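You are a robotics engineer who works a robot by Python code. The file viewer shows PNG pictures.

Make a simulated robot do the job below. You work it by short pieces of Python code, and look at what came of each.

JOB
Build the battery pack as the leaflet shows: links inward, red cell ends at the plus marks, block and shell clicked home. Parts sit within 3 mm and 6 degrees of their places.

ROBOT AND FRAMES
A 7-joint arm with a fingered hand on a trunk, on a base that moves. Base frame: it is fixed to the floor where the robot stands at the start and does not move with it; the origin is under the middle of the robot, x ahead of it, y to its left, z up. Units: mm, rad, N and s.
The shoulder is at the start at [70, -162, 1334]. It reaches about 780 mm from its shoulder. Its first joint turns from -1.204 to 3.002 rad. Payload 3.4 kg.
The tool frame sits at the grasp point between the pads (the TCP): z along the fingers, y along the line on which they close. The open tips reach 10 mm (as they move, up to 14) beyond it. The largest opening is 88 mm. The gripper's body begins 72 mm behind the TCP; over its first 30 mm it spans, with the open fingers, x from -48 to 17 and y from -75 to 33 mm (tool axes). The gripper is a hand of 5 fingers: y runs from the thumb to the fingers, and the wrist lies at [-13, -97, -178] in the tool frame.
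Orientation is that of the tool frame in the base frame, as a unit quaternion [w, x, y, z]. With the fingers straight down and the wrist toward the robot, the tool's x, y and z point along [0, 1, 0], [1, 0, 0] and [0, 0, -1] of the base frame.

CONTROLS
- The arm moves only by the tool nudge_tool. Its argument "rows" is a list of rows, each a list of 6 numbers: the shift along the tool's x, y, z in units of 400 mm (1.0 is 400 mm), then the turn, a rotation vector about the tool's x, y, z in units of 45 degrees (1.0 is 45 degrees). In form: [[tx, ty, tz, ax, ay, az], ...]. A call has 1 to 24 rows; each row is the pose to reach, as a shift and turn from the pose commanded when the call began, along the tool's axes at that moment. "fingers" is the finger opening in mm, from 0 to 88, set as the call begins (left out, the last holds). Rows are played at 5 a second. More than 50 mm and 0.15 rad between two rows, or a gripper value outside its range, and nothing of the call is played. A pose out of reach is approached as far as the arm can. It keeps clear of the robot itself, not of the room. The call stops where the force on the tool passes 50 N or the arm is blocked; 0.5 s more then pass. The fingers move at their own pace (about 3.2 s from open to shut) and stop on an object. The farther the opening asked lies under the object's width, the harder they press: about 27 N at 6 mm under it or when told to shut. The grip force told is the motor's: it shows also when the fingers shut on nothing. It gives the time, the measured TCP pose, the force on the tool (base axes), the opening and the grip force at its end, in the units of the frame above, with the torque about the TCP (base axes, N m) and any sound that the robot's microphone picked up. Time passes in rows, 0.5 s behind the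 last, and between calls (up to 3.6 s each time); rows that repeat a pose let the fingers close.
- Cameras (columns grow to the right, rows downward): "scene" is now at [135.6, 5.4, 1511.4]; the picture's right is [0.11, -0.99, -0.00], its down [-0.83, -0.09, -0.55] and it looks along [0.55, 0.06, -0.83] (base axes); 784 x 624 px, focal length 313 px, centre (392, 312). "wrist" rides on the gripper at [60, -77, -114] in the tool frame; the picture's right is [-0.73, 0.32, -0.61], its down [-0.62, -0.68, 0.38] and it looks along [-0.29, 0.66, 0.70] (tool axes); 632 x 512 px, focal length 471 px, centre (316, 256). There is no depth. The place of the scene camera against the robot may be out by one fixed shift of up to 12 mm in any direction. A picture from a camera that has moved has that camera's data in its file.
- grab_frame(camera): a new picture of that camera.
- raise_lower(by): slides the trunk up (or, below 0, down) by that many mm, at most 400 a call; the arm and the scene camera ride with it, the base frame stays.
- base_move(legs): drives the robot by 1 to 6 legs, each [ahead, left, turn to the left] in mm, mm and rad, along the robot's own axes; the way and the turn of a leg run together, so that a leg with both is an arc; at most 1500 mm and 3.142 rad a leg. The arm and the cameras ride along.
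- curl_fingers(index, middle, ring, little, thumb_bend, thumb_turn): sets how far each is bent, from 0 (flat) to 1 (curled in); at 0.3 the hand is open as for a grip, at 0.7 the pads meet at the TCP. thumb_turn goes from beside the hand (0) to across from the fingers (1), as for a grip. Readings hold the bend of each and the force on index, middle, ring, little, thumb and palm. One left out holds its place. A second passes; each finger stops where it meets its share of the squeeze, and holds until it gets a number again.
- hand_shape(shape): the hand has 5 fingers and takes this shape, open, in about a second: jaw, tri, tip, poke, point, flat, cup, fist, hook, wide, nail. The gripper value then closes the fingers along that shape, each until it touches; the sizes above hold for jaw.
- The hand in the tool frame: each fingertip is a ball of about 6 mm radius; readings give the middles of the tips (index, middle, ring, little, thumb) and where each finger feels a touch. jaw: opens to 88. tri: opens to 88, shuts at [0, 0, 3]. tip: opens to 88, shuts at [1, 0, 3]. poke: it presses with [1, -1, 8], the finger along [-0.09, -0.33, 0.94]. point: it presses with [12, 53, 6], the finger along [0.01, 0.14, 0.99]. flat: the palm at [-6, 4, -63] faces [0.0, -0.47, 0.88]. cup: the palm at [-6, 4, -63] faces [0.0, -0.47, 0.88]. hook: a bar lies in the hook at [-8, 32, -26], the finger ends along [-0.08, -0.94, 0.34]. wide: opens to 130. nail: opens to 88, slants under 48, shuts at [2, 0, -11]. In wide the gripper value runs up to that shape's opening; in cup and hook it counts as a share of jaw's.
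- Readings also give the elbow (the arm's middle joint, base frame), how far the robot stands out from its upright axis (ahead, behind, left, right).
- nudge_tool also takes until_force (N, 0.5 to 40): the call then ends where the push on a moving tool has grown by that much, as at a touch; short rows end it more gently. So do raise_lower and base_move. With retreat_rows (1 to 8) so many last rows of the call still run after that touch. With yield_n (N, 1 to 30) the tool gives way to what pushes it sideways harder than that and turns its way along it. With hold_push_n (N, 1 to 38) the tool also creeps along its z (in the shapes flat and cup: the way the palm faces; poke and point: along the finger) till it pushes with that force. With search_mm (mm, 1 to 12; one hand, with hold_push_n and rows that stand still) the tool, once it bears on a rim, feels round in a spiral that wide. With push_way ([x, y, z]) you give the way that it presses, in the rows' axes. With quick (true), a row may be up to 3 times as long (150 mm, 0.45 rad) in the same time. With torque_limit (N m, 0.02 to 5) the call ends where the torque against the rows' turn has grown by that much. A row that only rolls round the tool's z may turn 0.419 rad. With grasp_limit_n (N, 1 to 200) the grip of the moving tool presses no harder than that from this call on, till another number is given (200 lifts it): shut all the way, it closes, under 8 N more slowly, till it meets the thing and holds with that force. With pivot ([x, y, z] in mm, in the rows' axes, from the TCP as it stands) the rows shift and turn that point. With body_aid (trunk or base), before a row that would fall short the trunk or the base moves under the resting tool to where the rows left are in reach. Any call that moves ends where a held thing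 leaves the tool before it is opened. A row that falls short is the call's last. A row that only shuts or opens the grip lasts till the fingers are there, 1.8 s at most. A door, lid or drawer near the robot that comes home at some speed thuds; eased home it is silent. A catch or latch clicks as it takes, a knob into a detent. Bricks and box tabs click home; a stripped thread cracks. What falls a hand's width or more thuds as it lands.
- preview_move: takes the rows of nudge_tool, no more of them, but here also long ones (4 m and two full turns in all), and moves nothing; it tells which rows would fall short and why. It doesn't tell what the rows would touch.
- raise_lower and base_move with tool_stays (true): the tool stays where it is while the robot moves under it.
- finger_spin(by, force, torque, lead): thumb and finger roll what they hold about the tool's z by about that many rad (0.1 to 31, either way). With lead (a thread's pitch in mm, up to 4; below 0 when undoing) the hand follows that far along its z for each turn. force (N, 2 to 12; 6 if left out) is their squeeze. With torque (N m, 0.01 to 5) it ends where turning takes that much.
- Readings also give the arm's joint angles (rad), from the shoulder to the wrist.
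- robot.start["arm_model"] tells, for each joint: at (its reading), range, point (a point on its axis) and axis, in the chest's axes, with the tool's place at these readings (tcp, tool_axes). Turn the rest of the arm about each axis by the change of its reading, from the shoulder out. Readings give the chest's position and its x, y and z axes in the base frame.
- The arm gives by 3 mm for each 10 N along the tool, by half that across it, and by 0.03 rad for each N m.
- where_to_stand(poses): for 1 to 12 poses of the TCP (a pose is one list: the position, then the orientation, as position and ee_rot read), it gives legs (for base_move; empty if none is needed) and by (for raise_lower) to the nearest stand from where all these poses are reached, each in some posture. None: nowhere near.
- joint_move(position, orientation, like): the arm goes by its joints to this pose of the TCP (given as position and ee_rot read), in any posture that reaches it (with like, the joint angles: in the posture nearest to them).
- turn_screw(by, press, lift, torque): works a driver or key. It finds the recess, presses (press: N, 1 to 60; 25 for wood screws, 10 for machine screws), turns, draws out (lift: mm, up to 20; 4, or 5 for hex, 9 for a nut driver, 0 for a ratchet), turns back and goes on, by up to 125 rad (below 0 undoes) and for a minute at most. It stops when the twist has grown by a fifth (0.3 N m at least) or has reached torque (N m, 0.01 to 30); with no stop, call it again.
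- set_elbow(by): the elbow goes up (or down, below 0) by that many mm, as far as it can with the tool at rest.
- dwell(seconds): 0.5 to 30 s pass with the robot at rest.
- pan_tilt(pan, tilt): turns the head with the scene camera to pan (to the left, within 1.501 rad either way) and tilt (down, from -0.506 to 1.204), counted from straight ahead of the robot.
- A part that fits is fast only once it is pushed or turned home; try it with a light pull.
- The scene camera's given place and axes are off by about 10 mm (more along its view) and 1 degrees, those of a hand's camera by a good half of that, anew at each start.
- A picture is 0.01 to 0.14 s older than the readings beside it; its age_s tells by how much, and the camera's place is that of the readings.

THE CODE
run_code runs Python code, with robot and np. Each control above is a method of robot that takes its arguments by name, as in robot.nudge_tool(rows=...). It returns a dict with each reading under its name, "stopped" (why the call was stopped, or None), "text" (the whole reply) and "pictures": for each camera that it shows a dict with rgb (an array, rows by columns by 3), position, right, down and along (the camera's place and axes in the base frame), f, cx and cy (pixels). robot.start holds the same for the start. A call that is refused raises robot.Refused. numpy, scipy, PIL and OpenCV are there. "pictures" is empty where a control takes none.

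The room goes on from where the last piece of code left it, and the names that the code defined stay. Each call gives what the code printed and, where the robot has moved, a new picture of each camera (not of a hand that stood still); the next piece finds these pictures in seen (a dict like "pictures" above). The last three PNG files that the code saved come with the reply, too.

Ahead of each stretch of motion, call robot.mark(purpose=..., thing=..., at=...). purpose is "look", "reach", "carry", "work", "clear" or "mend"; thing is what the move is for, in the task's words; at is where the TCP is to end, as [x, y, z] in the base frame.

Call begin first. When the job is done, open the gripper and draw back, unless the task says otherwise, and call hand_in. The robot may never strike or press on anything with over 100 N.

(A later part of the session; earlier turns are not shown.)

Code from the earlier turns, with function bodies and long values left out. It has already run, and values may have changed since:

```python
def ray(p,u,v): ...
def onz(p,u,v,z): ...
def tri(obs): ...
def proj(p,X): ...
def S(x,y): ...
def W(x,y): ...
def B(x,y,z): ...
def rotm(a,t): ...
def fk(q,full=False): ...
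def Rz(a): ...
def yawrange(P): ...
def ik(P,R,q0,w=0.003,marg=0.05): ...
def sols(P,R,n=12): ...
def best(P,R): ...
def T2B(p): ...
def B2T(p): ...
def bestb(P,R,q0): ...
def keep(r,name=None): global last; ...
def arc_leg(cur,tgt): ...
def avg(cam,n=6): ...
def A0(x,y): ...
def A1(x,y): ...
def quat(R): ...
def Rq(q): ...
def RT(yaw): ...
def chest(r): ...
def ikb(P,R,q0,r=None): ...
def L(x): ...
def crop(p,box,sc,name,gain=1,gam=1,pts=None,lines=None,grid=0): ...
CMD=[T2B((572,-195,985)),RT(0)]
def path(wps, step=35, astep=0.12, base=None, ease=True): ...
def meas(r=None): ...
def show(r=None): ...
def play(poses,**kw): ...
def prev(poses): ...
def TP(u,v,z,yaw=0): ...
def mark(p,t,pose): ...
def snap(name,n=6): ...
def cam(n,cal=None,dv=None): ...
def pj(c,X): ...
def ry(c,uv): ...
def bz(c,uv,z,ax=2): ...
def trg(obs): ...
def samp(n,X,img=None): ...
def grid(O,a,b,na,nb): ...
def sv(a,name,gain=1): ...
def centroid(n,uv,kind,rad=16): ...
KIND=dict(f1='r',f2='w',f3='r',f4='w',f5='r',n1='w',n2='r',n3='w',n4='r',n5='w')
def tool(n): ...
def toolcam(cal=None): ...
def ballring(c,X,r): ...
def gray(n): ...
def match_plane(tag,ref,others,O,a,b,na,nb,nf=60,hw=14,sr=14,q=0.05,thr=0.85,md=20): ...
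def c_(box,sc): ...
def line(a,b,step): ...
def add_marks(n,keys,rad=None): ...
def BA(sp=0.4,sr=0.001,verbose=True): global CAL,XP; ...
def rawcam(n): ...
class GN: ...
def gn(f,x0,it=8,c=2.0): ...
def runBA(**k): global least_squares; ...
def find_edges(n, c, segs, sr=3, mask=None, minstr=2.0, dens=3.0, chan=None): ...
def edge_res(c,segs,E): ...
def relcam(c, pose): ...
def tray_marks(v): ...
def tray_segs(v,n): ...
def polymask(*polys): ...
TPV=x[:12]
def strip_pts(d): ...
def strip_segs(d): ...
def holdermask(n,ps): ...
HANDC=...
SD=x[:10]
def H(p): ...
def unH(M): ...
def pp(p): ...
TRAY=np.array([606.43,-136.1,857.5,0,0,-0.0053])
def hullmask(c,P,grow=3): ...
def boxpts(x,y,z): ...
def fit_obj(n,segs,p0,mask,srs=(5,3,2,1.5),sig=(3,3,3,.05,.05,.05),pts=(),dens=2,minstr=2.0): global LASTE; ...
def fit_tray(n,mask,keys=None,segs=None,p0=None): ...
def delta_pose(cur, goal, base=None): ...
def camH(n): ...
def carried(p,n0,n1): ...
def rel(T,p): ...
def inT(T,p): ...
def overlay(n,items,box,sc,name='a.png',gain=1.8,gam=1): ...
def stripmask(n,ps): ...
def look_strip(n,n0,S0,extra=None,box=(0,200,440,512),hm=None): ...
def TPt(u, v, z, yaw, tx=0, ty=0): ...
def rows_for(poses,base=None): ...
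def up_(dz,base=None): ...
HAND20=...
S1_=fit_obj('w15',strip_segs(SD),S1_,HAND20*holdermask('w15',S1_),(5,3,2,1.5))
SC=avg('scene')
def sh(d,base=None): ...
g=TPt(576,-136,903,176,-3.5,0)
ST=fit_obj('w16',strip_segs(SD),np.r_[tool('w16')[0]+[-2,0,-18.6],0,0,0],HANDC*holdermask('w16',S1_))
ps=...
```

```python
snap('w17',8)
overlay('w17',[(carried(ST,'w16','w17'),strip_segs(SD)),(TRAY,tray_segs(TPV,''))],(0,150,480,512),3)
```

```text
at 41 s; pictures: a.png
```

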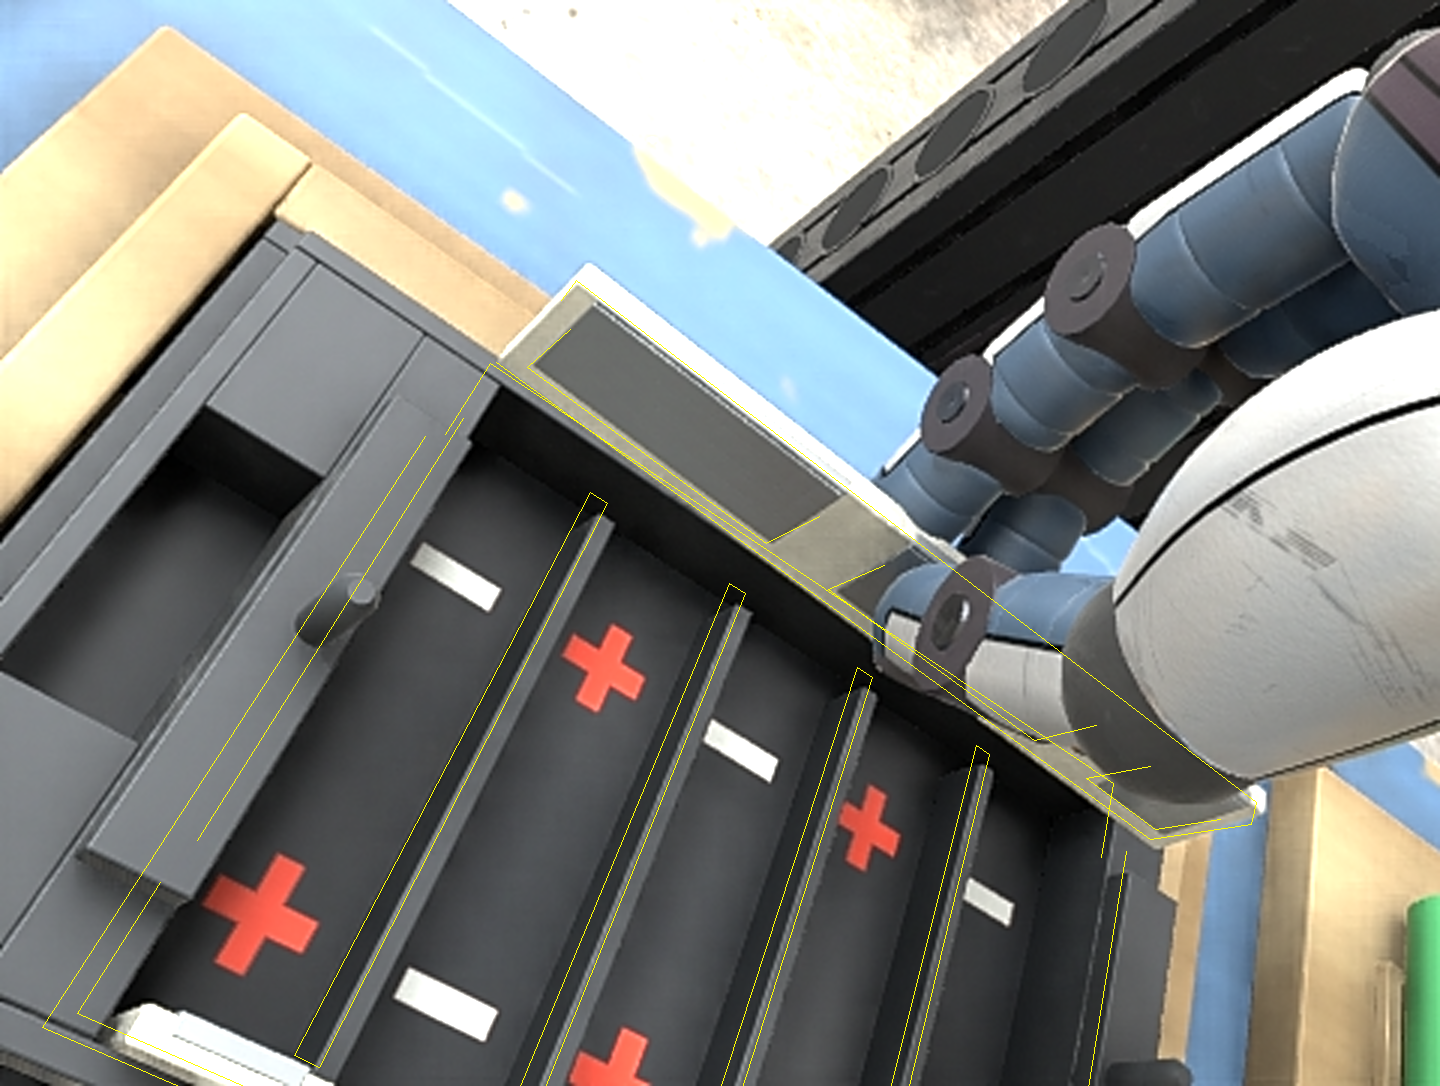

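```python
f_=c_((0,150),3);P=strip_pts(SD[:3])
HANDC2=polymask([(288,308),(305,270),(350,222),(450,165),(632,160),(632,420),(422,409),(410,419),(390,421),(365,410),(355,400),(345,400),(310,387),(288,376),(287,352),(298,338)])
pts=[(np.array(P['tlb']),f_(587,260),0.7),(np.array(P['blf']),f_(499,357),0.7),(np.array(P['brf']),f_(1155,848),0.7),(np.array(P['trf']),f_(1264,812),0.7),(np.array([-1.7,SD[4],SD[9]]),f_(768,542),0.7)]
S_=fit_obj('w17',[],carried(ST,'w16','w17'),HANDC2,(0,),sig=(3,3,3,.1,.2,.1),pts=pts)
ST=fit_obj('w17',strip_segs(SD),S_,HANDC2,(2,1.5,1.5));print(pp(ST))
KIND0=dict(KIND);TRAY0=TRAY.copy()
def flip(on):
    global TRAY
    for k in KIND0:KIND[k]=KIND0[k] if not on else {'r':'w','w':'r'}[KIND0[k]]
    TRAY=inT(TRAY0,(0,0,0,0,0,np.pi)) if on else TRAY0.copy()
flip(True);TRAY[:3]+=[2.5,1.5,0]
T=fit_tray('w17',HANDC2*stripmask('w17',ST)*polymask([(30,490),(50,480),(130,512),(30,512)]));print(pp(T),pp(rel(T,ST)))
overlay('w17',[(ST,strip_segs(SD)),(T,tray_segs(TPV,''))],(0,200,440,512),3.5)
```

```text
fit n 281 med 0.14 rms 0.35 sd [0.112 0.077 0.151 0.002 0.003 0.002]
[ 577.72 -137.16  882.56   -1.28    4.66  175.73]
  fit n 546 med 0.14 rms 0.28 sd [0.071 0.046 0.087 0.001 0.002 0.001]
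[ 607.13 -133.5   855.66   -0.08   -0.27  179.71] [29.51  3.78 26.77 -1.22  4.93 -3.98]
at 41 s; pictures: a.png
```

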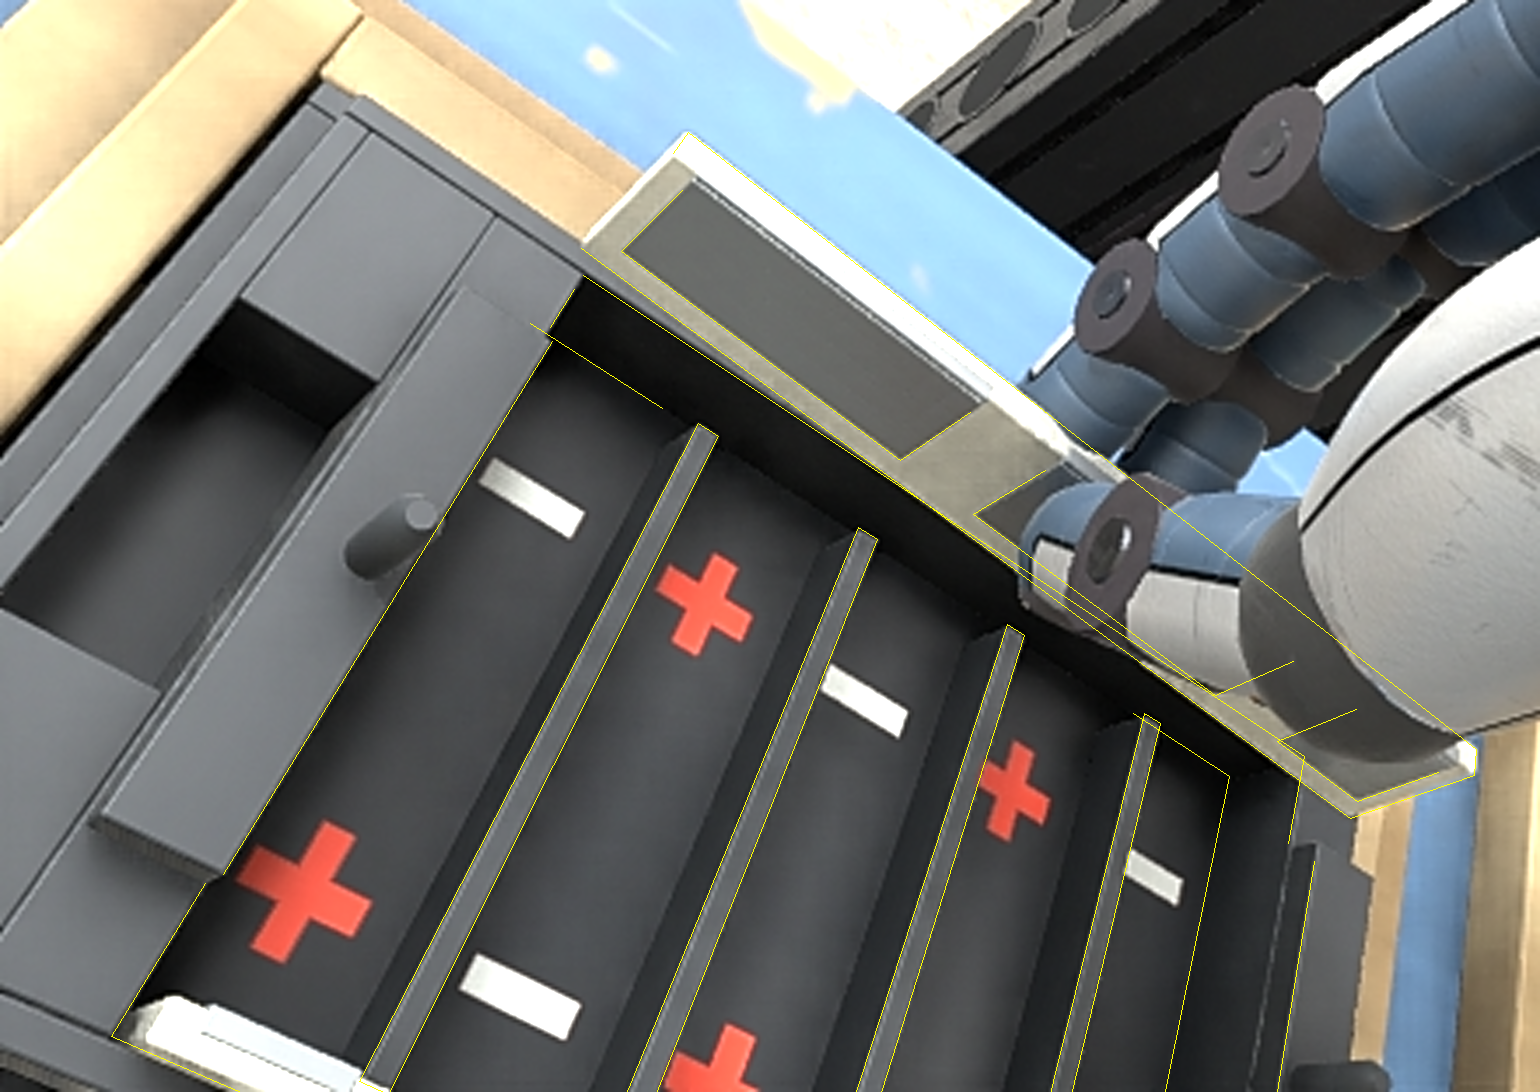

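```python
TRAY[:3]=T[:3]
ex=lambda n:hullmask(relcam(cam(n),TRAY),boxpts((-38,-32),(-53,53),(0,19)))
g=delta_pose(ST,inT(T,(34.0,0,16.5,0,0.03,0)));g0=delta_pose(ST,inT(T,(34.0,0,21.5,0,0.03,0)))
mark('carry','link strip',g);r=play(line(CMD,g0,5)+line(g0,g,2.6)+[g])
```

```text
t 42.3 stopped None | TCP [ 571.5 -131.6  890.5] cmd [ 572.6 -131.9  892.8] yaw 179.8 z [-0.112 -0.021 -0.993] | F [ 0.3 -0.4 -0.8] M [-0.   -0.01  0.03] | w 0.5 10.5 [3.9, 5.8, 0.0, 0.0, 9.6, 0.1]
  q [1.351, 0.634, -2.302, 1.325, -1.063, 1.342, 0.487] tips [[7.0, 4.2, 3.7], [-6.7, 3.0, 2.6], [-20.8, -4.4, -54.7], [-30.4, -5.3, -59.5], [0.6, -7.3, 2.2]] chest [ 227.   118.1 1334. ]
   touch [[6.3, -0.2, 3.4], [-5.6, 0.3, 2.1], None, None, [-0.1, -3.2, 2.2]]
   joints allow a turn about the tool's z of [2.094, -2.618]
at 42 s; pictures: scene, wrist
```

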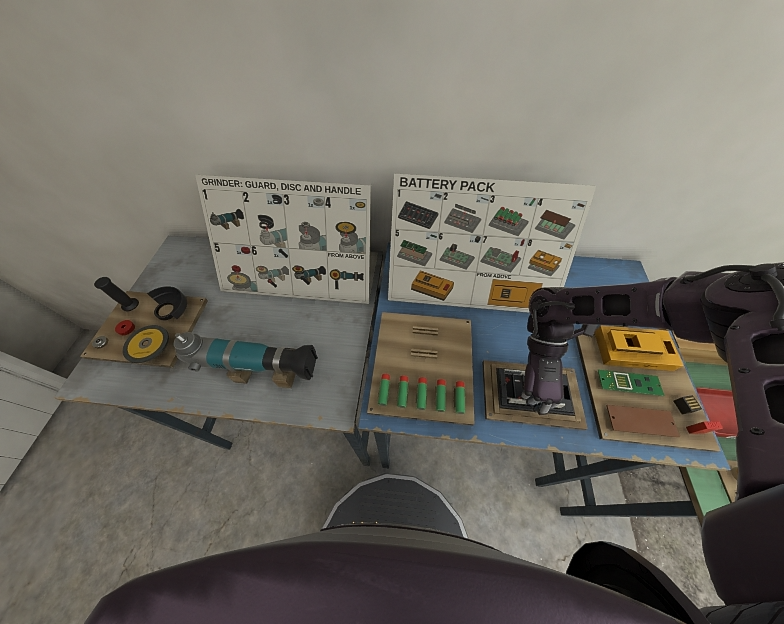

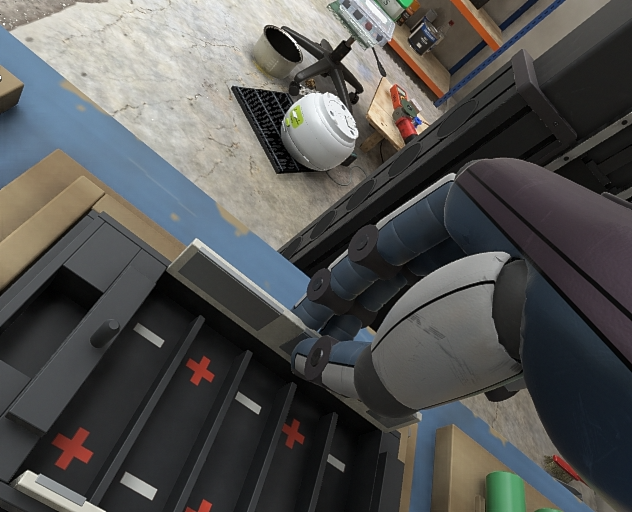

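```python
ST,T=look_strip('w18','w17',ST,ex,hm=HANDC2)
```

```text
fit n 532 med 0.16 rms 0.3 sd [0.07  0.034 0.069 0.001 0.002 0.001]
inl 250 tray [ 606.66 -133.4   856.24    0.11    0.04  179.57] strip in tray [34.39  0.33 16.95  0.18  1.53  0.11] slip [-0.08  0.06  0.05  0.12  0.18  0.14]
ends [array([34.29, 52.43, 17.11]), array([ 34.48, -51.77,  16.79])]
at 42 s; pictures: a.png
```

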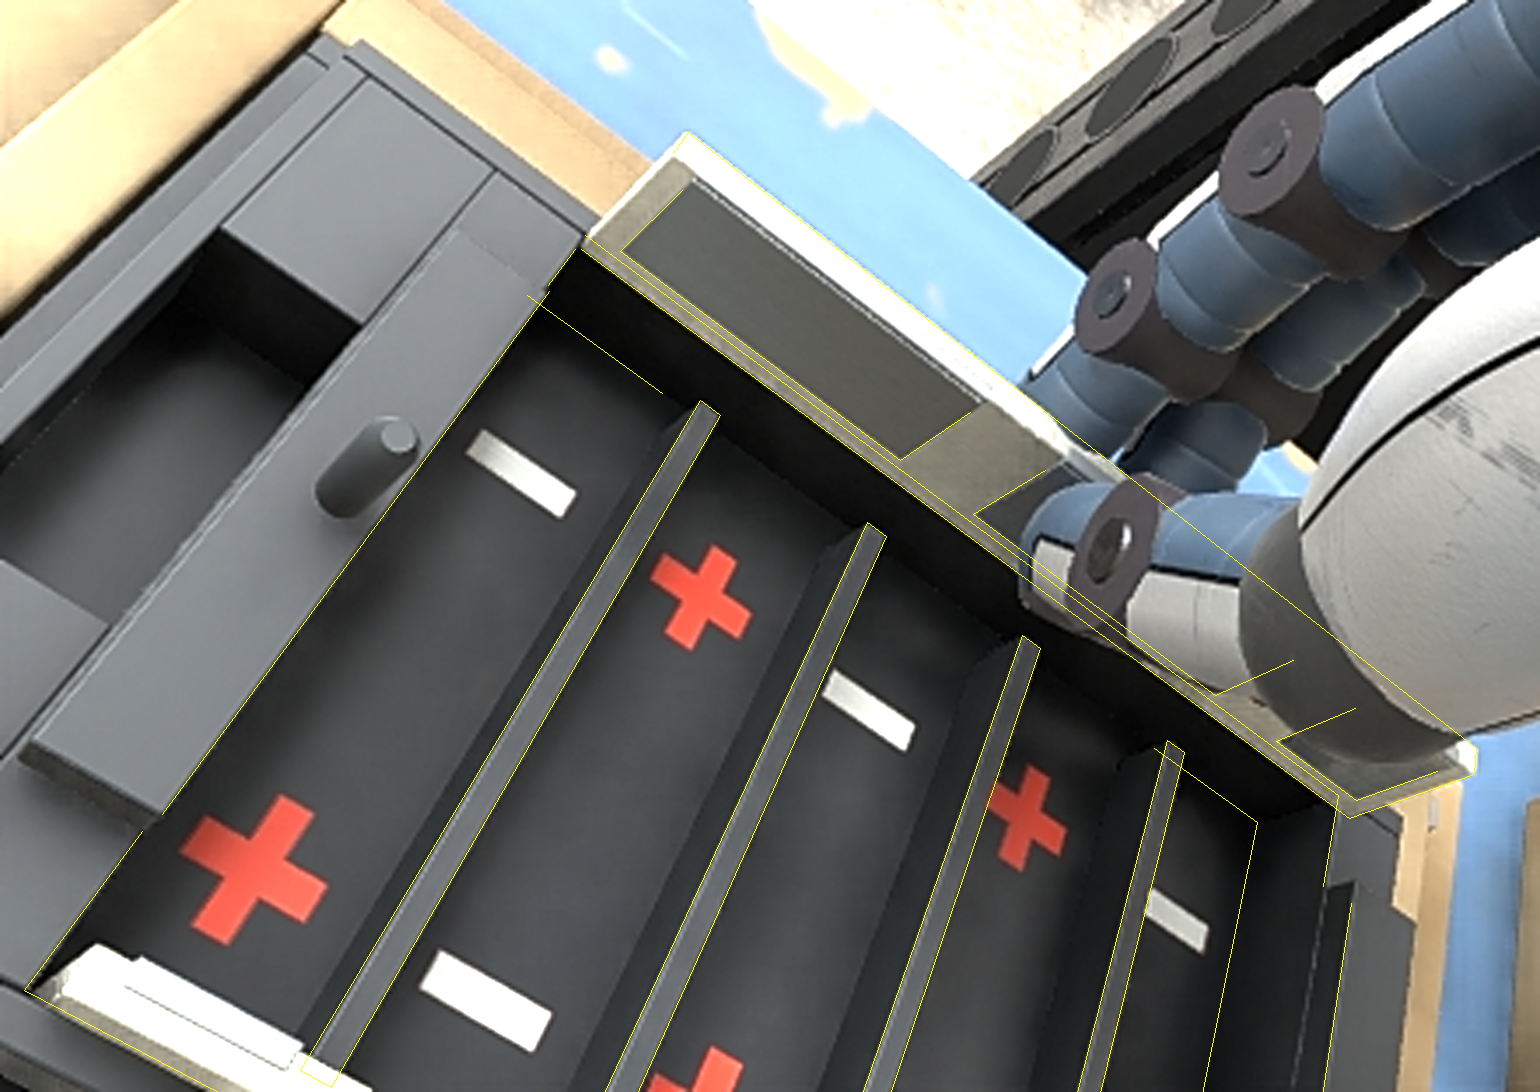

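```python
def tsh(T,d,base=None): return sh(H(T)[:3,:3]@np.array(d,float),base)
ps=[tsh(T,d) for d in[(0,-0.3,-1.6),(0,-0.3,-3.1),(0,-0.3,-4.5),(0.7,-0.3,-5.5),(1.5,-0.3,-6.2)]]
r=play(ps,until_force=2.5)
```

```text
t 43.7 stopped None | TCP [ 571.9 -131.5  884.6] cmd [ 571.1 -131.6  886.6] yaw 179.8 z [-0.112 -0.021 -0.993] | F [-0.1 -0.2 -0.2] M [-0.03  0.02 -0.01] | w 0.1 10.4 [3.6, 5.1, 0.1, 0.0, 8.9, 0.0]
  q [1.33, 0.623, -2.3, 1.3, -1.063, 1.333, 0.478] tips [[7.0, 4.2, 3.7], [-6.7, 3.0, 2.6], [-22.1, -4.4, -54.8], [-30.4, -5.3, -59.5], [1.4, -8.3, 2.2]] chest [ 227.   118.2 1334. ]
   touch [[8.1, 0.1, 2.6], [-6.1, 0.3, 1.5], None, None, [1.1, -4.3, 2.3]]
   joints allow a turn about the tool's z of [2.094, -2.618]
at 44 s; pictures: scene, wrist
```

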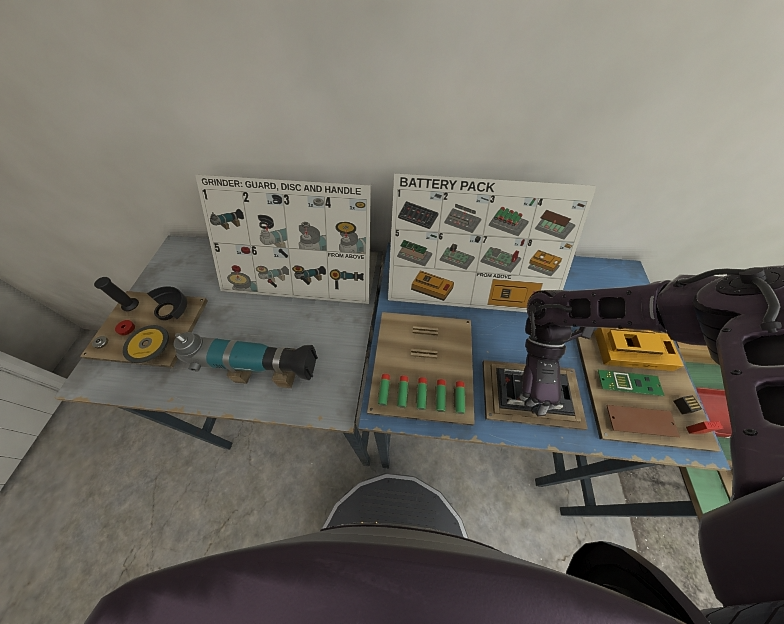

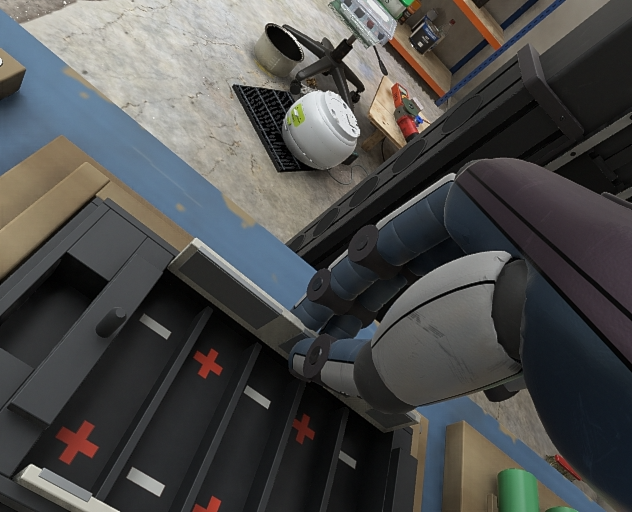

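```python
ST,T=look_strip('w19','w18',ST,ex,hm=HANDC2)
```

```text
fit n 531 med 0.14 rms 0.3 sd [0.073 0.034 0.065 0.001 0.002 0.001]
inl 274 tray [ 607.09 -133.43  856.24    0.3     0.04  179.51] strip in tray [35.64 -0.37  9.    0.26 -1.32 -0.38] slip [ 0.64  0.22 -0.3   0.2  -2.88 -0.55]
ends [array([35.98, 51.73,  9.23]), array([ 35.3 , -52.47,   8.76])]
at 44 s; pictures: a.png
```

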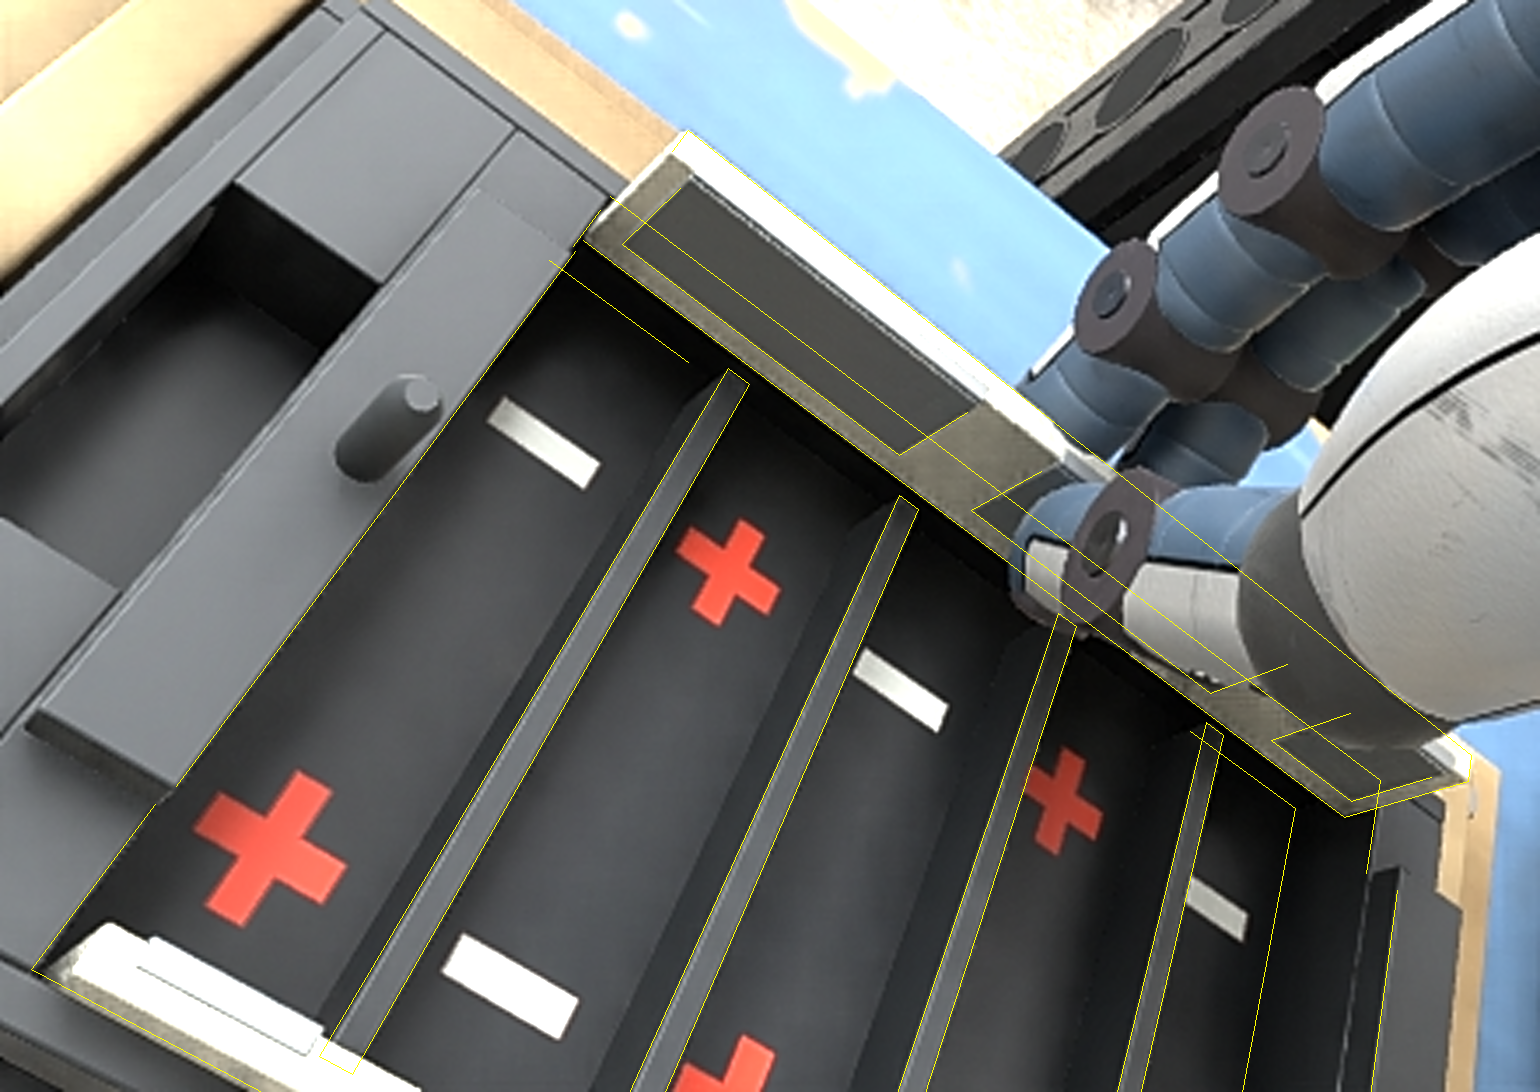

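```python
ps=[tsh(T,(0.3,0.1,-d)) for d in(1.4,2.8,4.2,5.6,7,8.4)]
mark('carry','link strip',ps[-1]);r=play(ps,until_force=2.5)
```

```text
t 45.4 stopped stopped in row 6: the force on the tool changed by as much as was asked; the commanded pose now lies on the row's line, as far along as the tool got | TCP [ 572.7 -132.   878.8] cmd [ 572.7 -132.   878.8] yaw 179.8 z [-0.112 -0.021 -0.993] | F [-0.2 -0.   0.8] M [-0.01 -0.02  0.  ] | w 0.3 10.1 [3.8, 6.1, 0.1, 0.1, 9.3, 0.0]
  q [1.314, 0.614, -2.295, 1.279, -1.063, 1.332, 0.469] tips [[7.2, 4.1, 3.2], [-6.7, 3.0, 2.6], [-22.1, -4.4, -54.8], [-30.4, -5.3, -59.5], [0.4, -8.5, 1.7]] chest [ 226.9  118.2 1334. ]
   touch [[7.6, 0.4, 2.8], [-6.6, -0.4, 3.2], None, None, [-0.2, -3.8, 1.8]]
   joints allow a turn about the tool's z of [4.538, -2.618]
   stopped in row 6 the force on the tool changed by as much as was asked; the commanded pose now lies on the row's line, as far along as the tool got
at 45 s; pictures: scene, wrist
```

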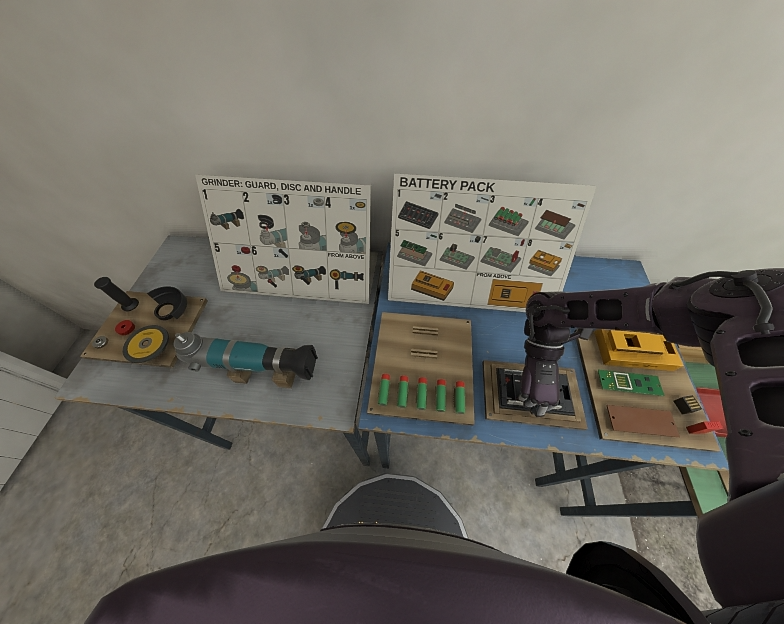

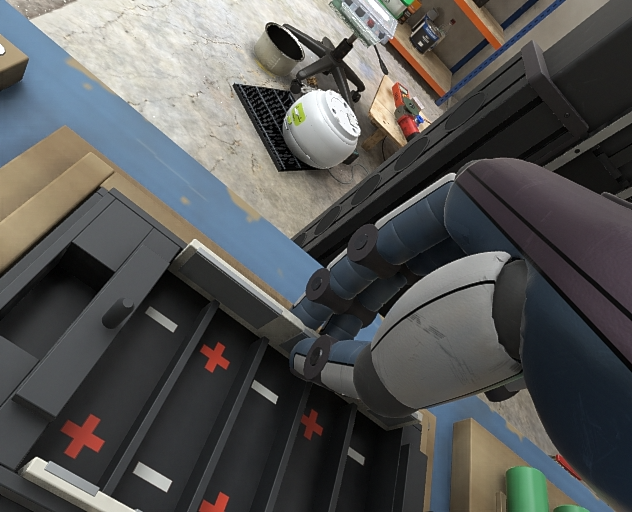

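```python
ST,T=look_strip('w20','w19',ST,ex,hm=HANDC2)
a=[TP(572,-132,905,175),TP(575,10,900,90),TP(580,10,868,90),TP(580,10,900,90)]
prev(path(a+[TP(595,-70,915,180),TP(606,-157,900,270),TP(606,-157,885,270)]))
prev(path(a+[TP(595,-70,915,180),TP(606,-114,900,270),TP(606,-114,885,270)]))
prev(path(a+[TP(595,-70,915,0),TP(606,-157,900,-90),TP(606,-157,885,-90)]))
prev(path(a+[TP(595,-70,915,0),TP(606,-114,900,-90),TP(606,-114,885,-90)]))
```

```text
fit n 510 med 0.16 rms 0.31 sd [0.049 0.036 0.067 0.001 0.002 0.001]
inl 256 tray [ 606.78 -133.95  857.95    0.31    0.07  179.51] strip in tray [36.09 -0.95  4.34 -0.74 -3.15 -0.03] slip [ 0.45 -0.19  0.37 -0.9  -1.76  0.29]
ends [array([36.15, 51.15,  3.66]), array([ 36.03, -53.04,   5.01])]
every row is in reach
fingertips at the last pose, as now bent (base frame): [[631.0, 48.0, 883.0], [618.0, 44.0, 883.0], [600.0, 46.0, 941.0], [591.0, 44.0, 945.0], [620.0, 57.0, 884.0]]
every row is in reach
fingertips at the last pose, as now bent (base frame): [[617.0, 89.0, 883.0], [604.0, 84.0, 883.0], [586.0, 87.0, 941.0], [577.0, 85.0, 945.0], [606.0, 97.0, 884.0]]
would fall short: row 16, 17, 18, 19, 20, 21, 22, 23, 24 (row 16: joint 5, 7 at its end (1 is at the shoulder); short by 5.0 mm and 0.105 rad; another posture of the arm reaches the last pose; with body_aid the robot looks for a place from which the rows are in reach)
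fingertips at the last pose, as now bent (base frame): [[631.0, 48.0, 883.0], [618.0, 44.0, 883.0], [600.0, 46.0, 941.0], [591.0, 44.0, 945.0], [620.0, 57.0, 884.0]]
would fall short: row 16, 17, 18, 19, 20, 21, 22, 23, 24 (row 16: joint 5, 7 at its end (1 is at the shoulder); short by 4.0 mm and 0.087 rad; another posture of the arm reaches the last pose; with body_aid the robot looks for a place from which the rows are in reach)
fingertips at the last pose, as now bent (base frame): [[617.0, 89.0, 883.0], [604.0, 84.0, 883.0], [586.0, 87.0, 941.0], [577.0, 85.0, 945.0], [606.0, 97.0, 884.0]]
at 45 s; pictures: scene, wrist, a.png
```

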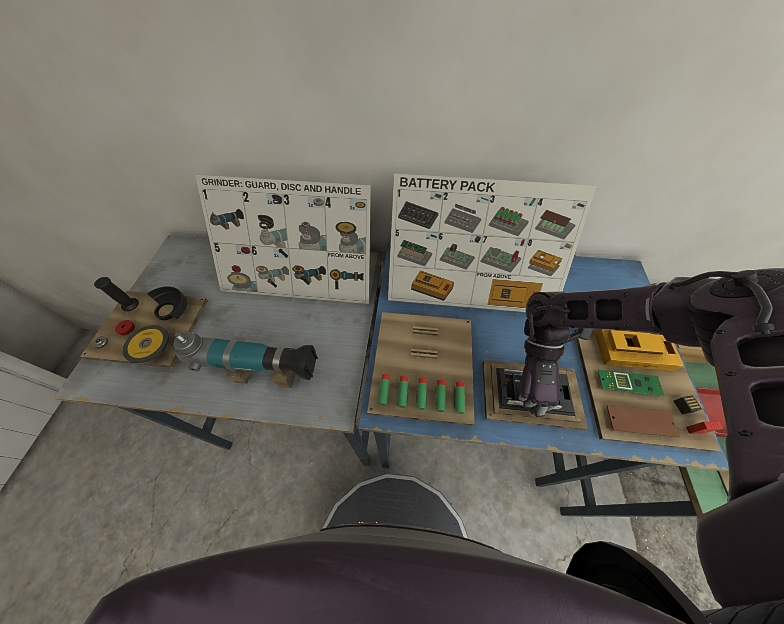

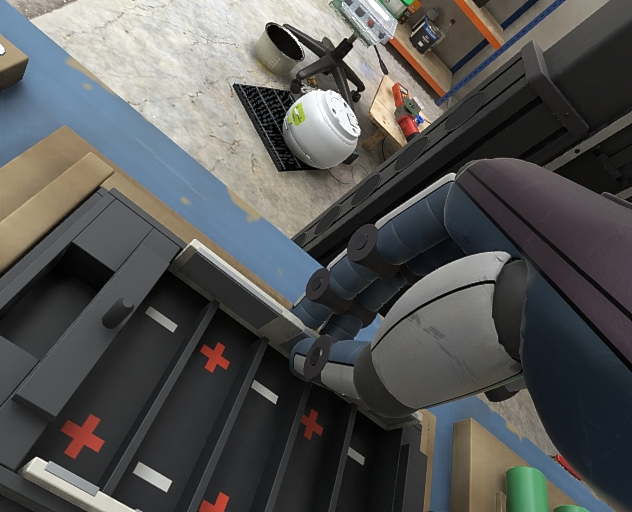

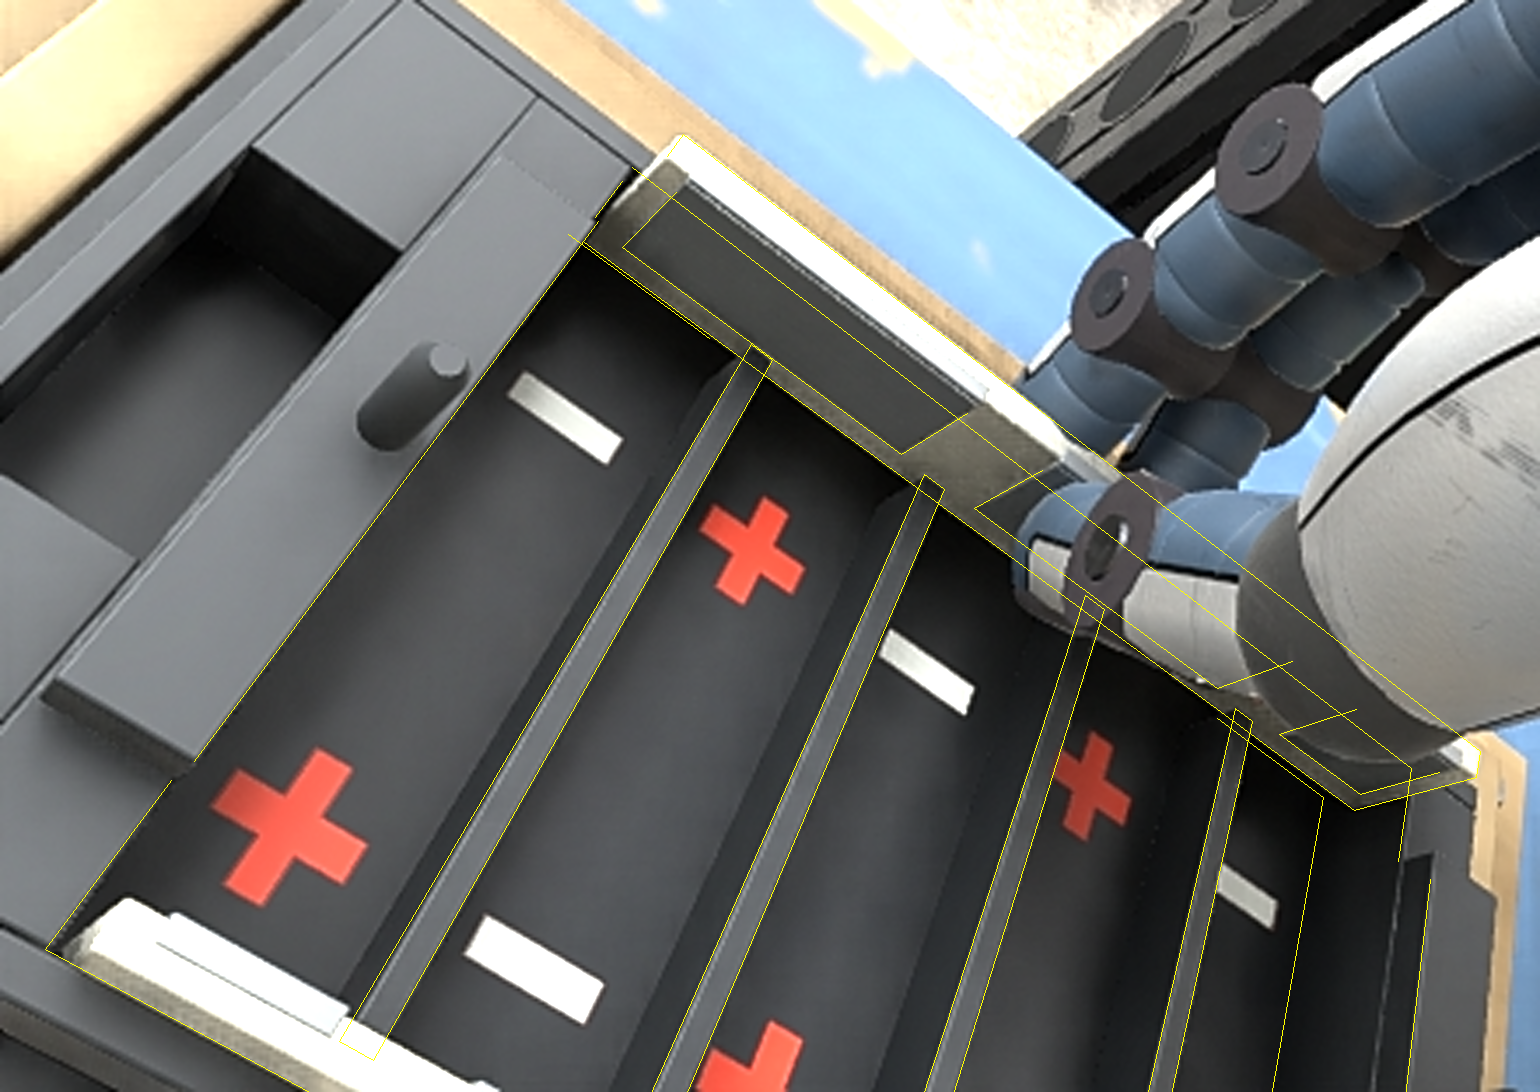

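```python
mark('clear','link strip',up_(25))
r=play([up_(0.3),up_(0.6),up_(1),up_(7),up_(25)],fingers=30)
```

```text
t 47.7 stopped None | TCP [ 571.9 -132.5  905.4] cmd [ 572.7 -132.   903.8] yaw 179.8 z [-0.112 -0.021 -0.993] | F [-0.7 -0.8  0.1] M [-0.01 -0.02 -0.03] | w 30.5 0.0 [0.0, 0.0, 0.0, 0.1, 0.0, 0.0]
  q [1.386, 0.658, -2.299, 1.377, -1.07, 1.354, 0.515] tips [[7.1, 20.0, 2.5], [-6.9, 21.3, 3.0], [-20.9, -6.0, -45.9], [-30.7, -6.5, -51.9], [-0.4, -22.7, 3.4]] chest [ 226.8  118.2 1334. ]
   joints allow a turn about the tool's z of [2.094, -2.618]
at 48 s; pictures: scene, wrist
```

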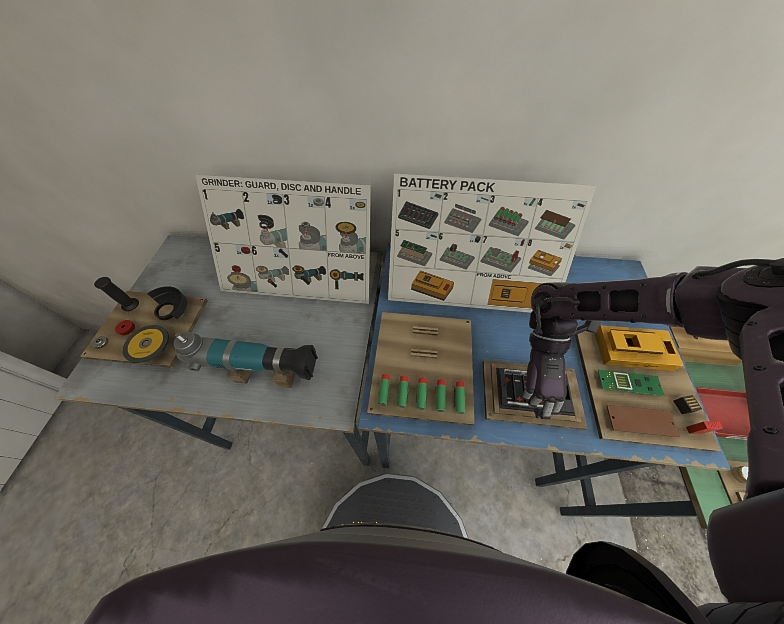

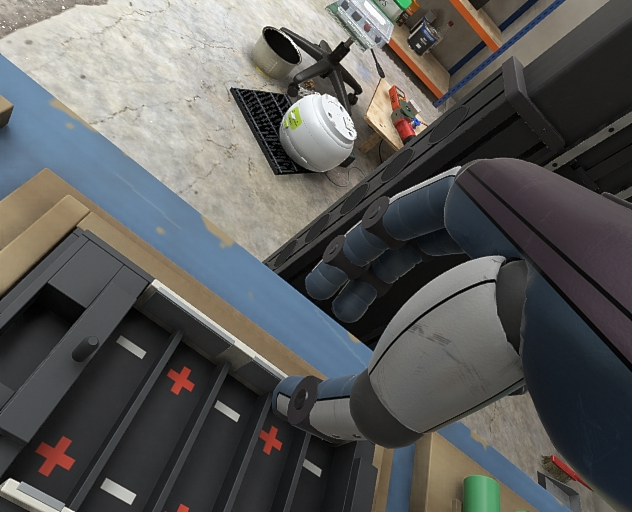

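```python
snap('w21',8)
HAND30=polymask([(300,295),(305,262),(335,230),(365,195),(450,155),(632,155),(632,512),(440,460),(370,455),(310,435),(268,412),(268,378),(285,362),(362,360),(368,330),(340,333),(325,313),(308,310)])
def stripsmask(n,T=None):
    c=relcam(cam(n),TRAY if T is None else T);return hullmask(c,boxpts((-37.5,-32),(-53,53),(0,18.5)))*hullmask(c,boxpts((32,37.5),(-53,53),(0,18.5)))
T=fit_tray('w21',HAND30*stripsmask('w21'))
SN=fit_obj('w21',strip_segs(SD),inT(T,(35.3,0,0,0,0,0)),HAND30,(4,2,1.5));print(pp(T),pp(rel(T,SN)))
overlay('w21',[(SN,strip_segs(SD)),(inT(T,(-35.6,0,0,0,0,np.pi)),strip_segs(SD)[1:4])],(0,200,440,512),3.5)
CR,CL=9.1,32.5
def cell_segs(c,r=None,l=None,red=None,N=20):
    # cell frame: x along the axis toward the red end
    r=r or CR;l=l or CL;red=red or CRED
    o=c[0];d=np.hypot(o[1],o[2]);a0=np.arctan2(o[2],o[1]);da=np.arccos(r/d)
    pt=lambda x,a:(x,r*np.cos(a),r*np.sin(a))
    S=[(pt(-l,a0+da),pt(l,a0+da)),(pt(-l,a0-da),pt(l,a0-da))]
    A=np.linspace(a0-da,a0+da,9);Bk=np.linspace(a0+da,a0-da+2*np.pi,9)
    for x in(-l,red,l):S+=[(pt(x,a),pt(x,b)) for a,b in zip(A,A[1:])]
    return S
CRED=20
cs=[np.array([577,v,862,0,0,-0.006]) for v in(9,49,89,129)]
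overlay('w4',[(c,cell_segs) for c in cs[:3]],(0,370,240,512),5,'b.png',gain=1.2)
overlay('w17',[(c+[0.7,2.6,-1.8,0,0,0],cell_segs) for c in cs[:3]],(420,420,632,512),5,'c.png',gain=1.2)
```

```text
fit n 418 med 0.15 rms 0.27 sd [0.066 0.041 0.089 0.001 0.002 0.001]
  fit n 244 med 0.04 rms 0.29 sd [0.17  0.109 0.285 0.004 0.003 0.003]
[ 606.58 -133.57  856.89   -0.15    0.14  179.59] [35.69 -0.46 -0.63  0.26  0.4  -0.16]
at 48 s; pictures: a.png, b.png, c.png
```

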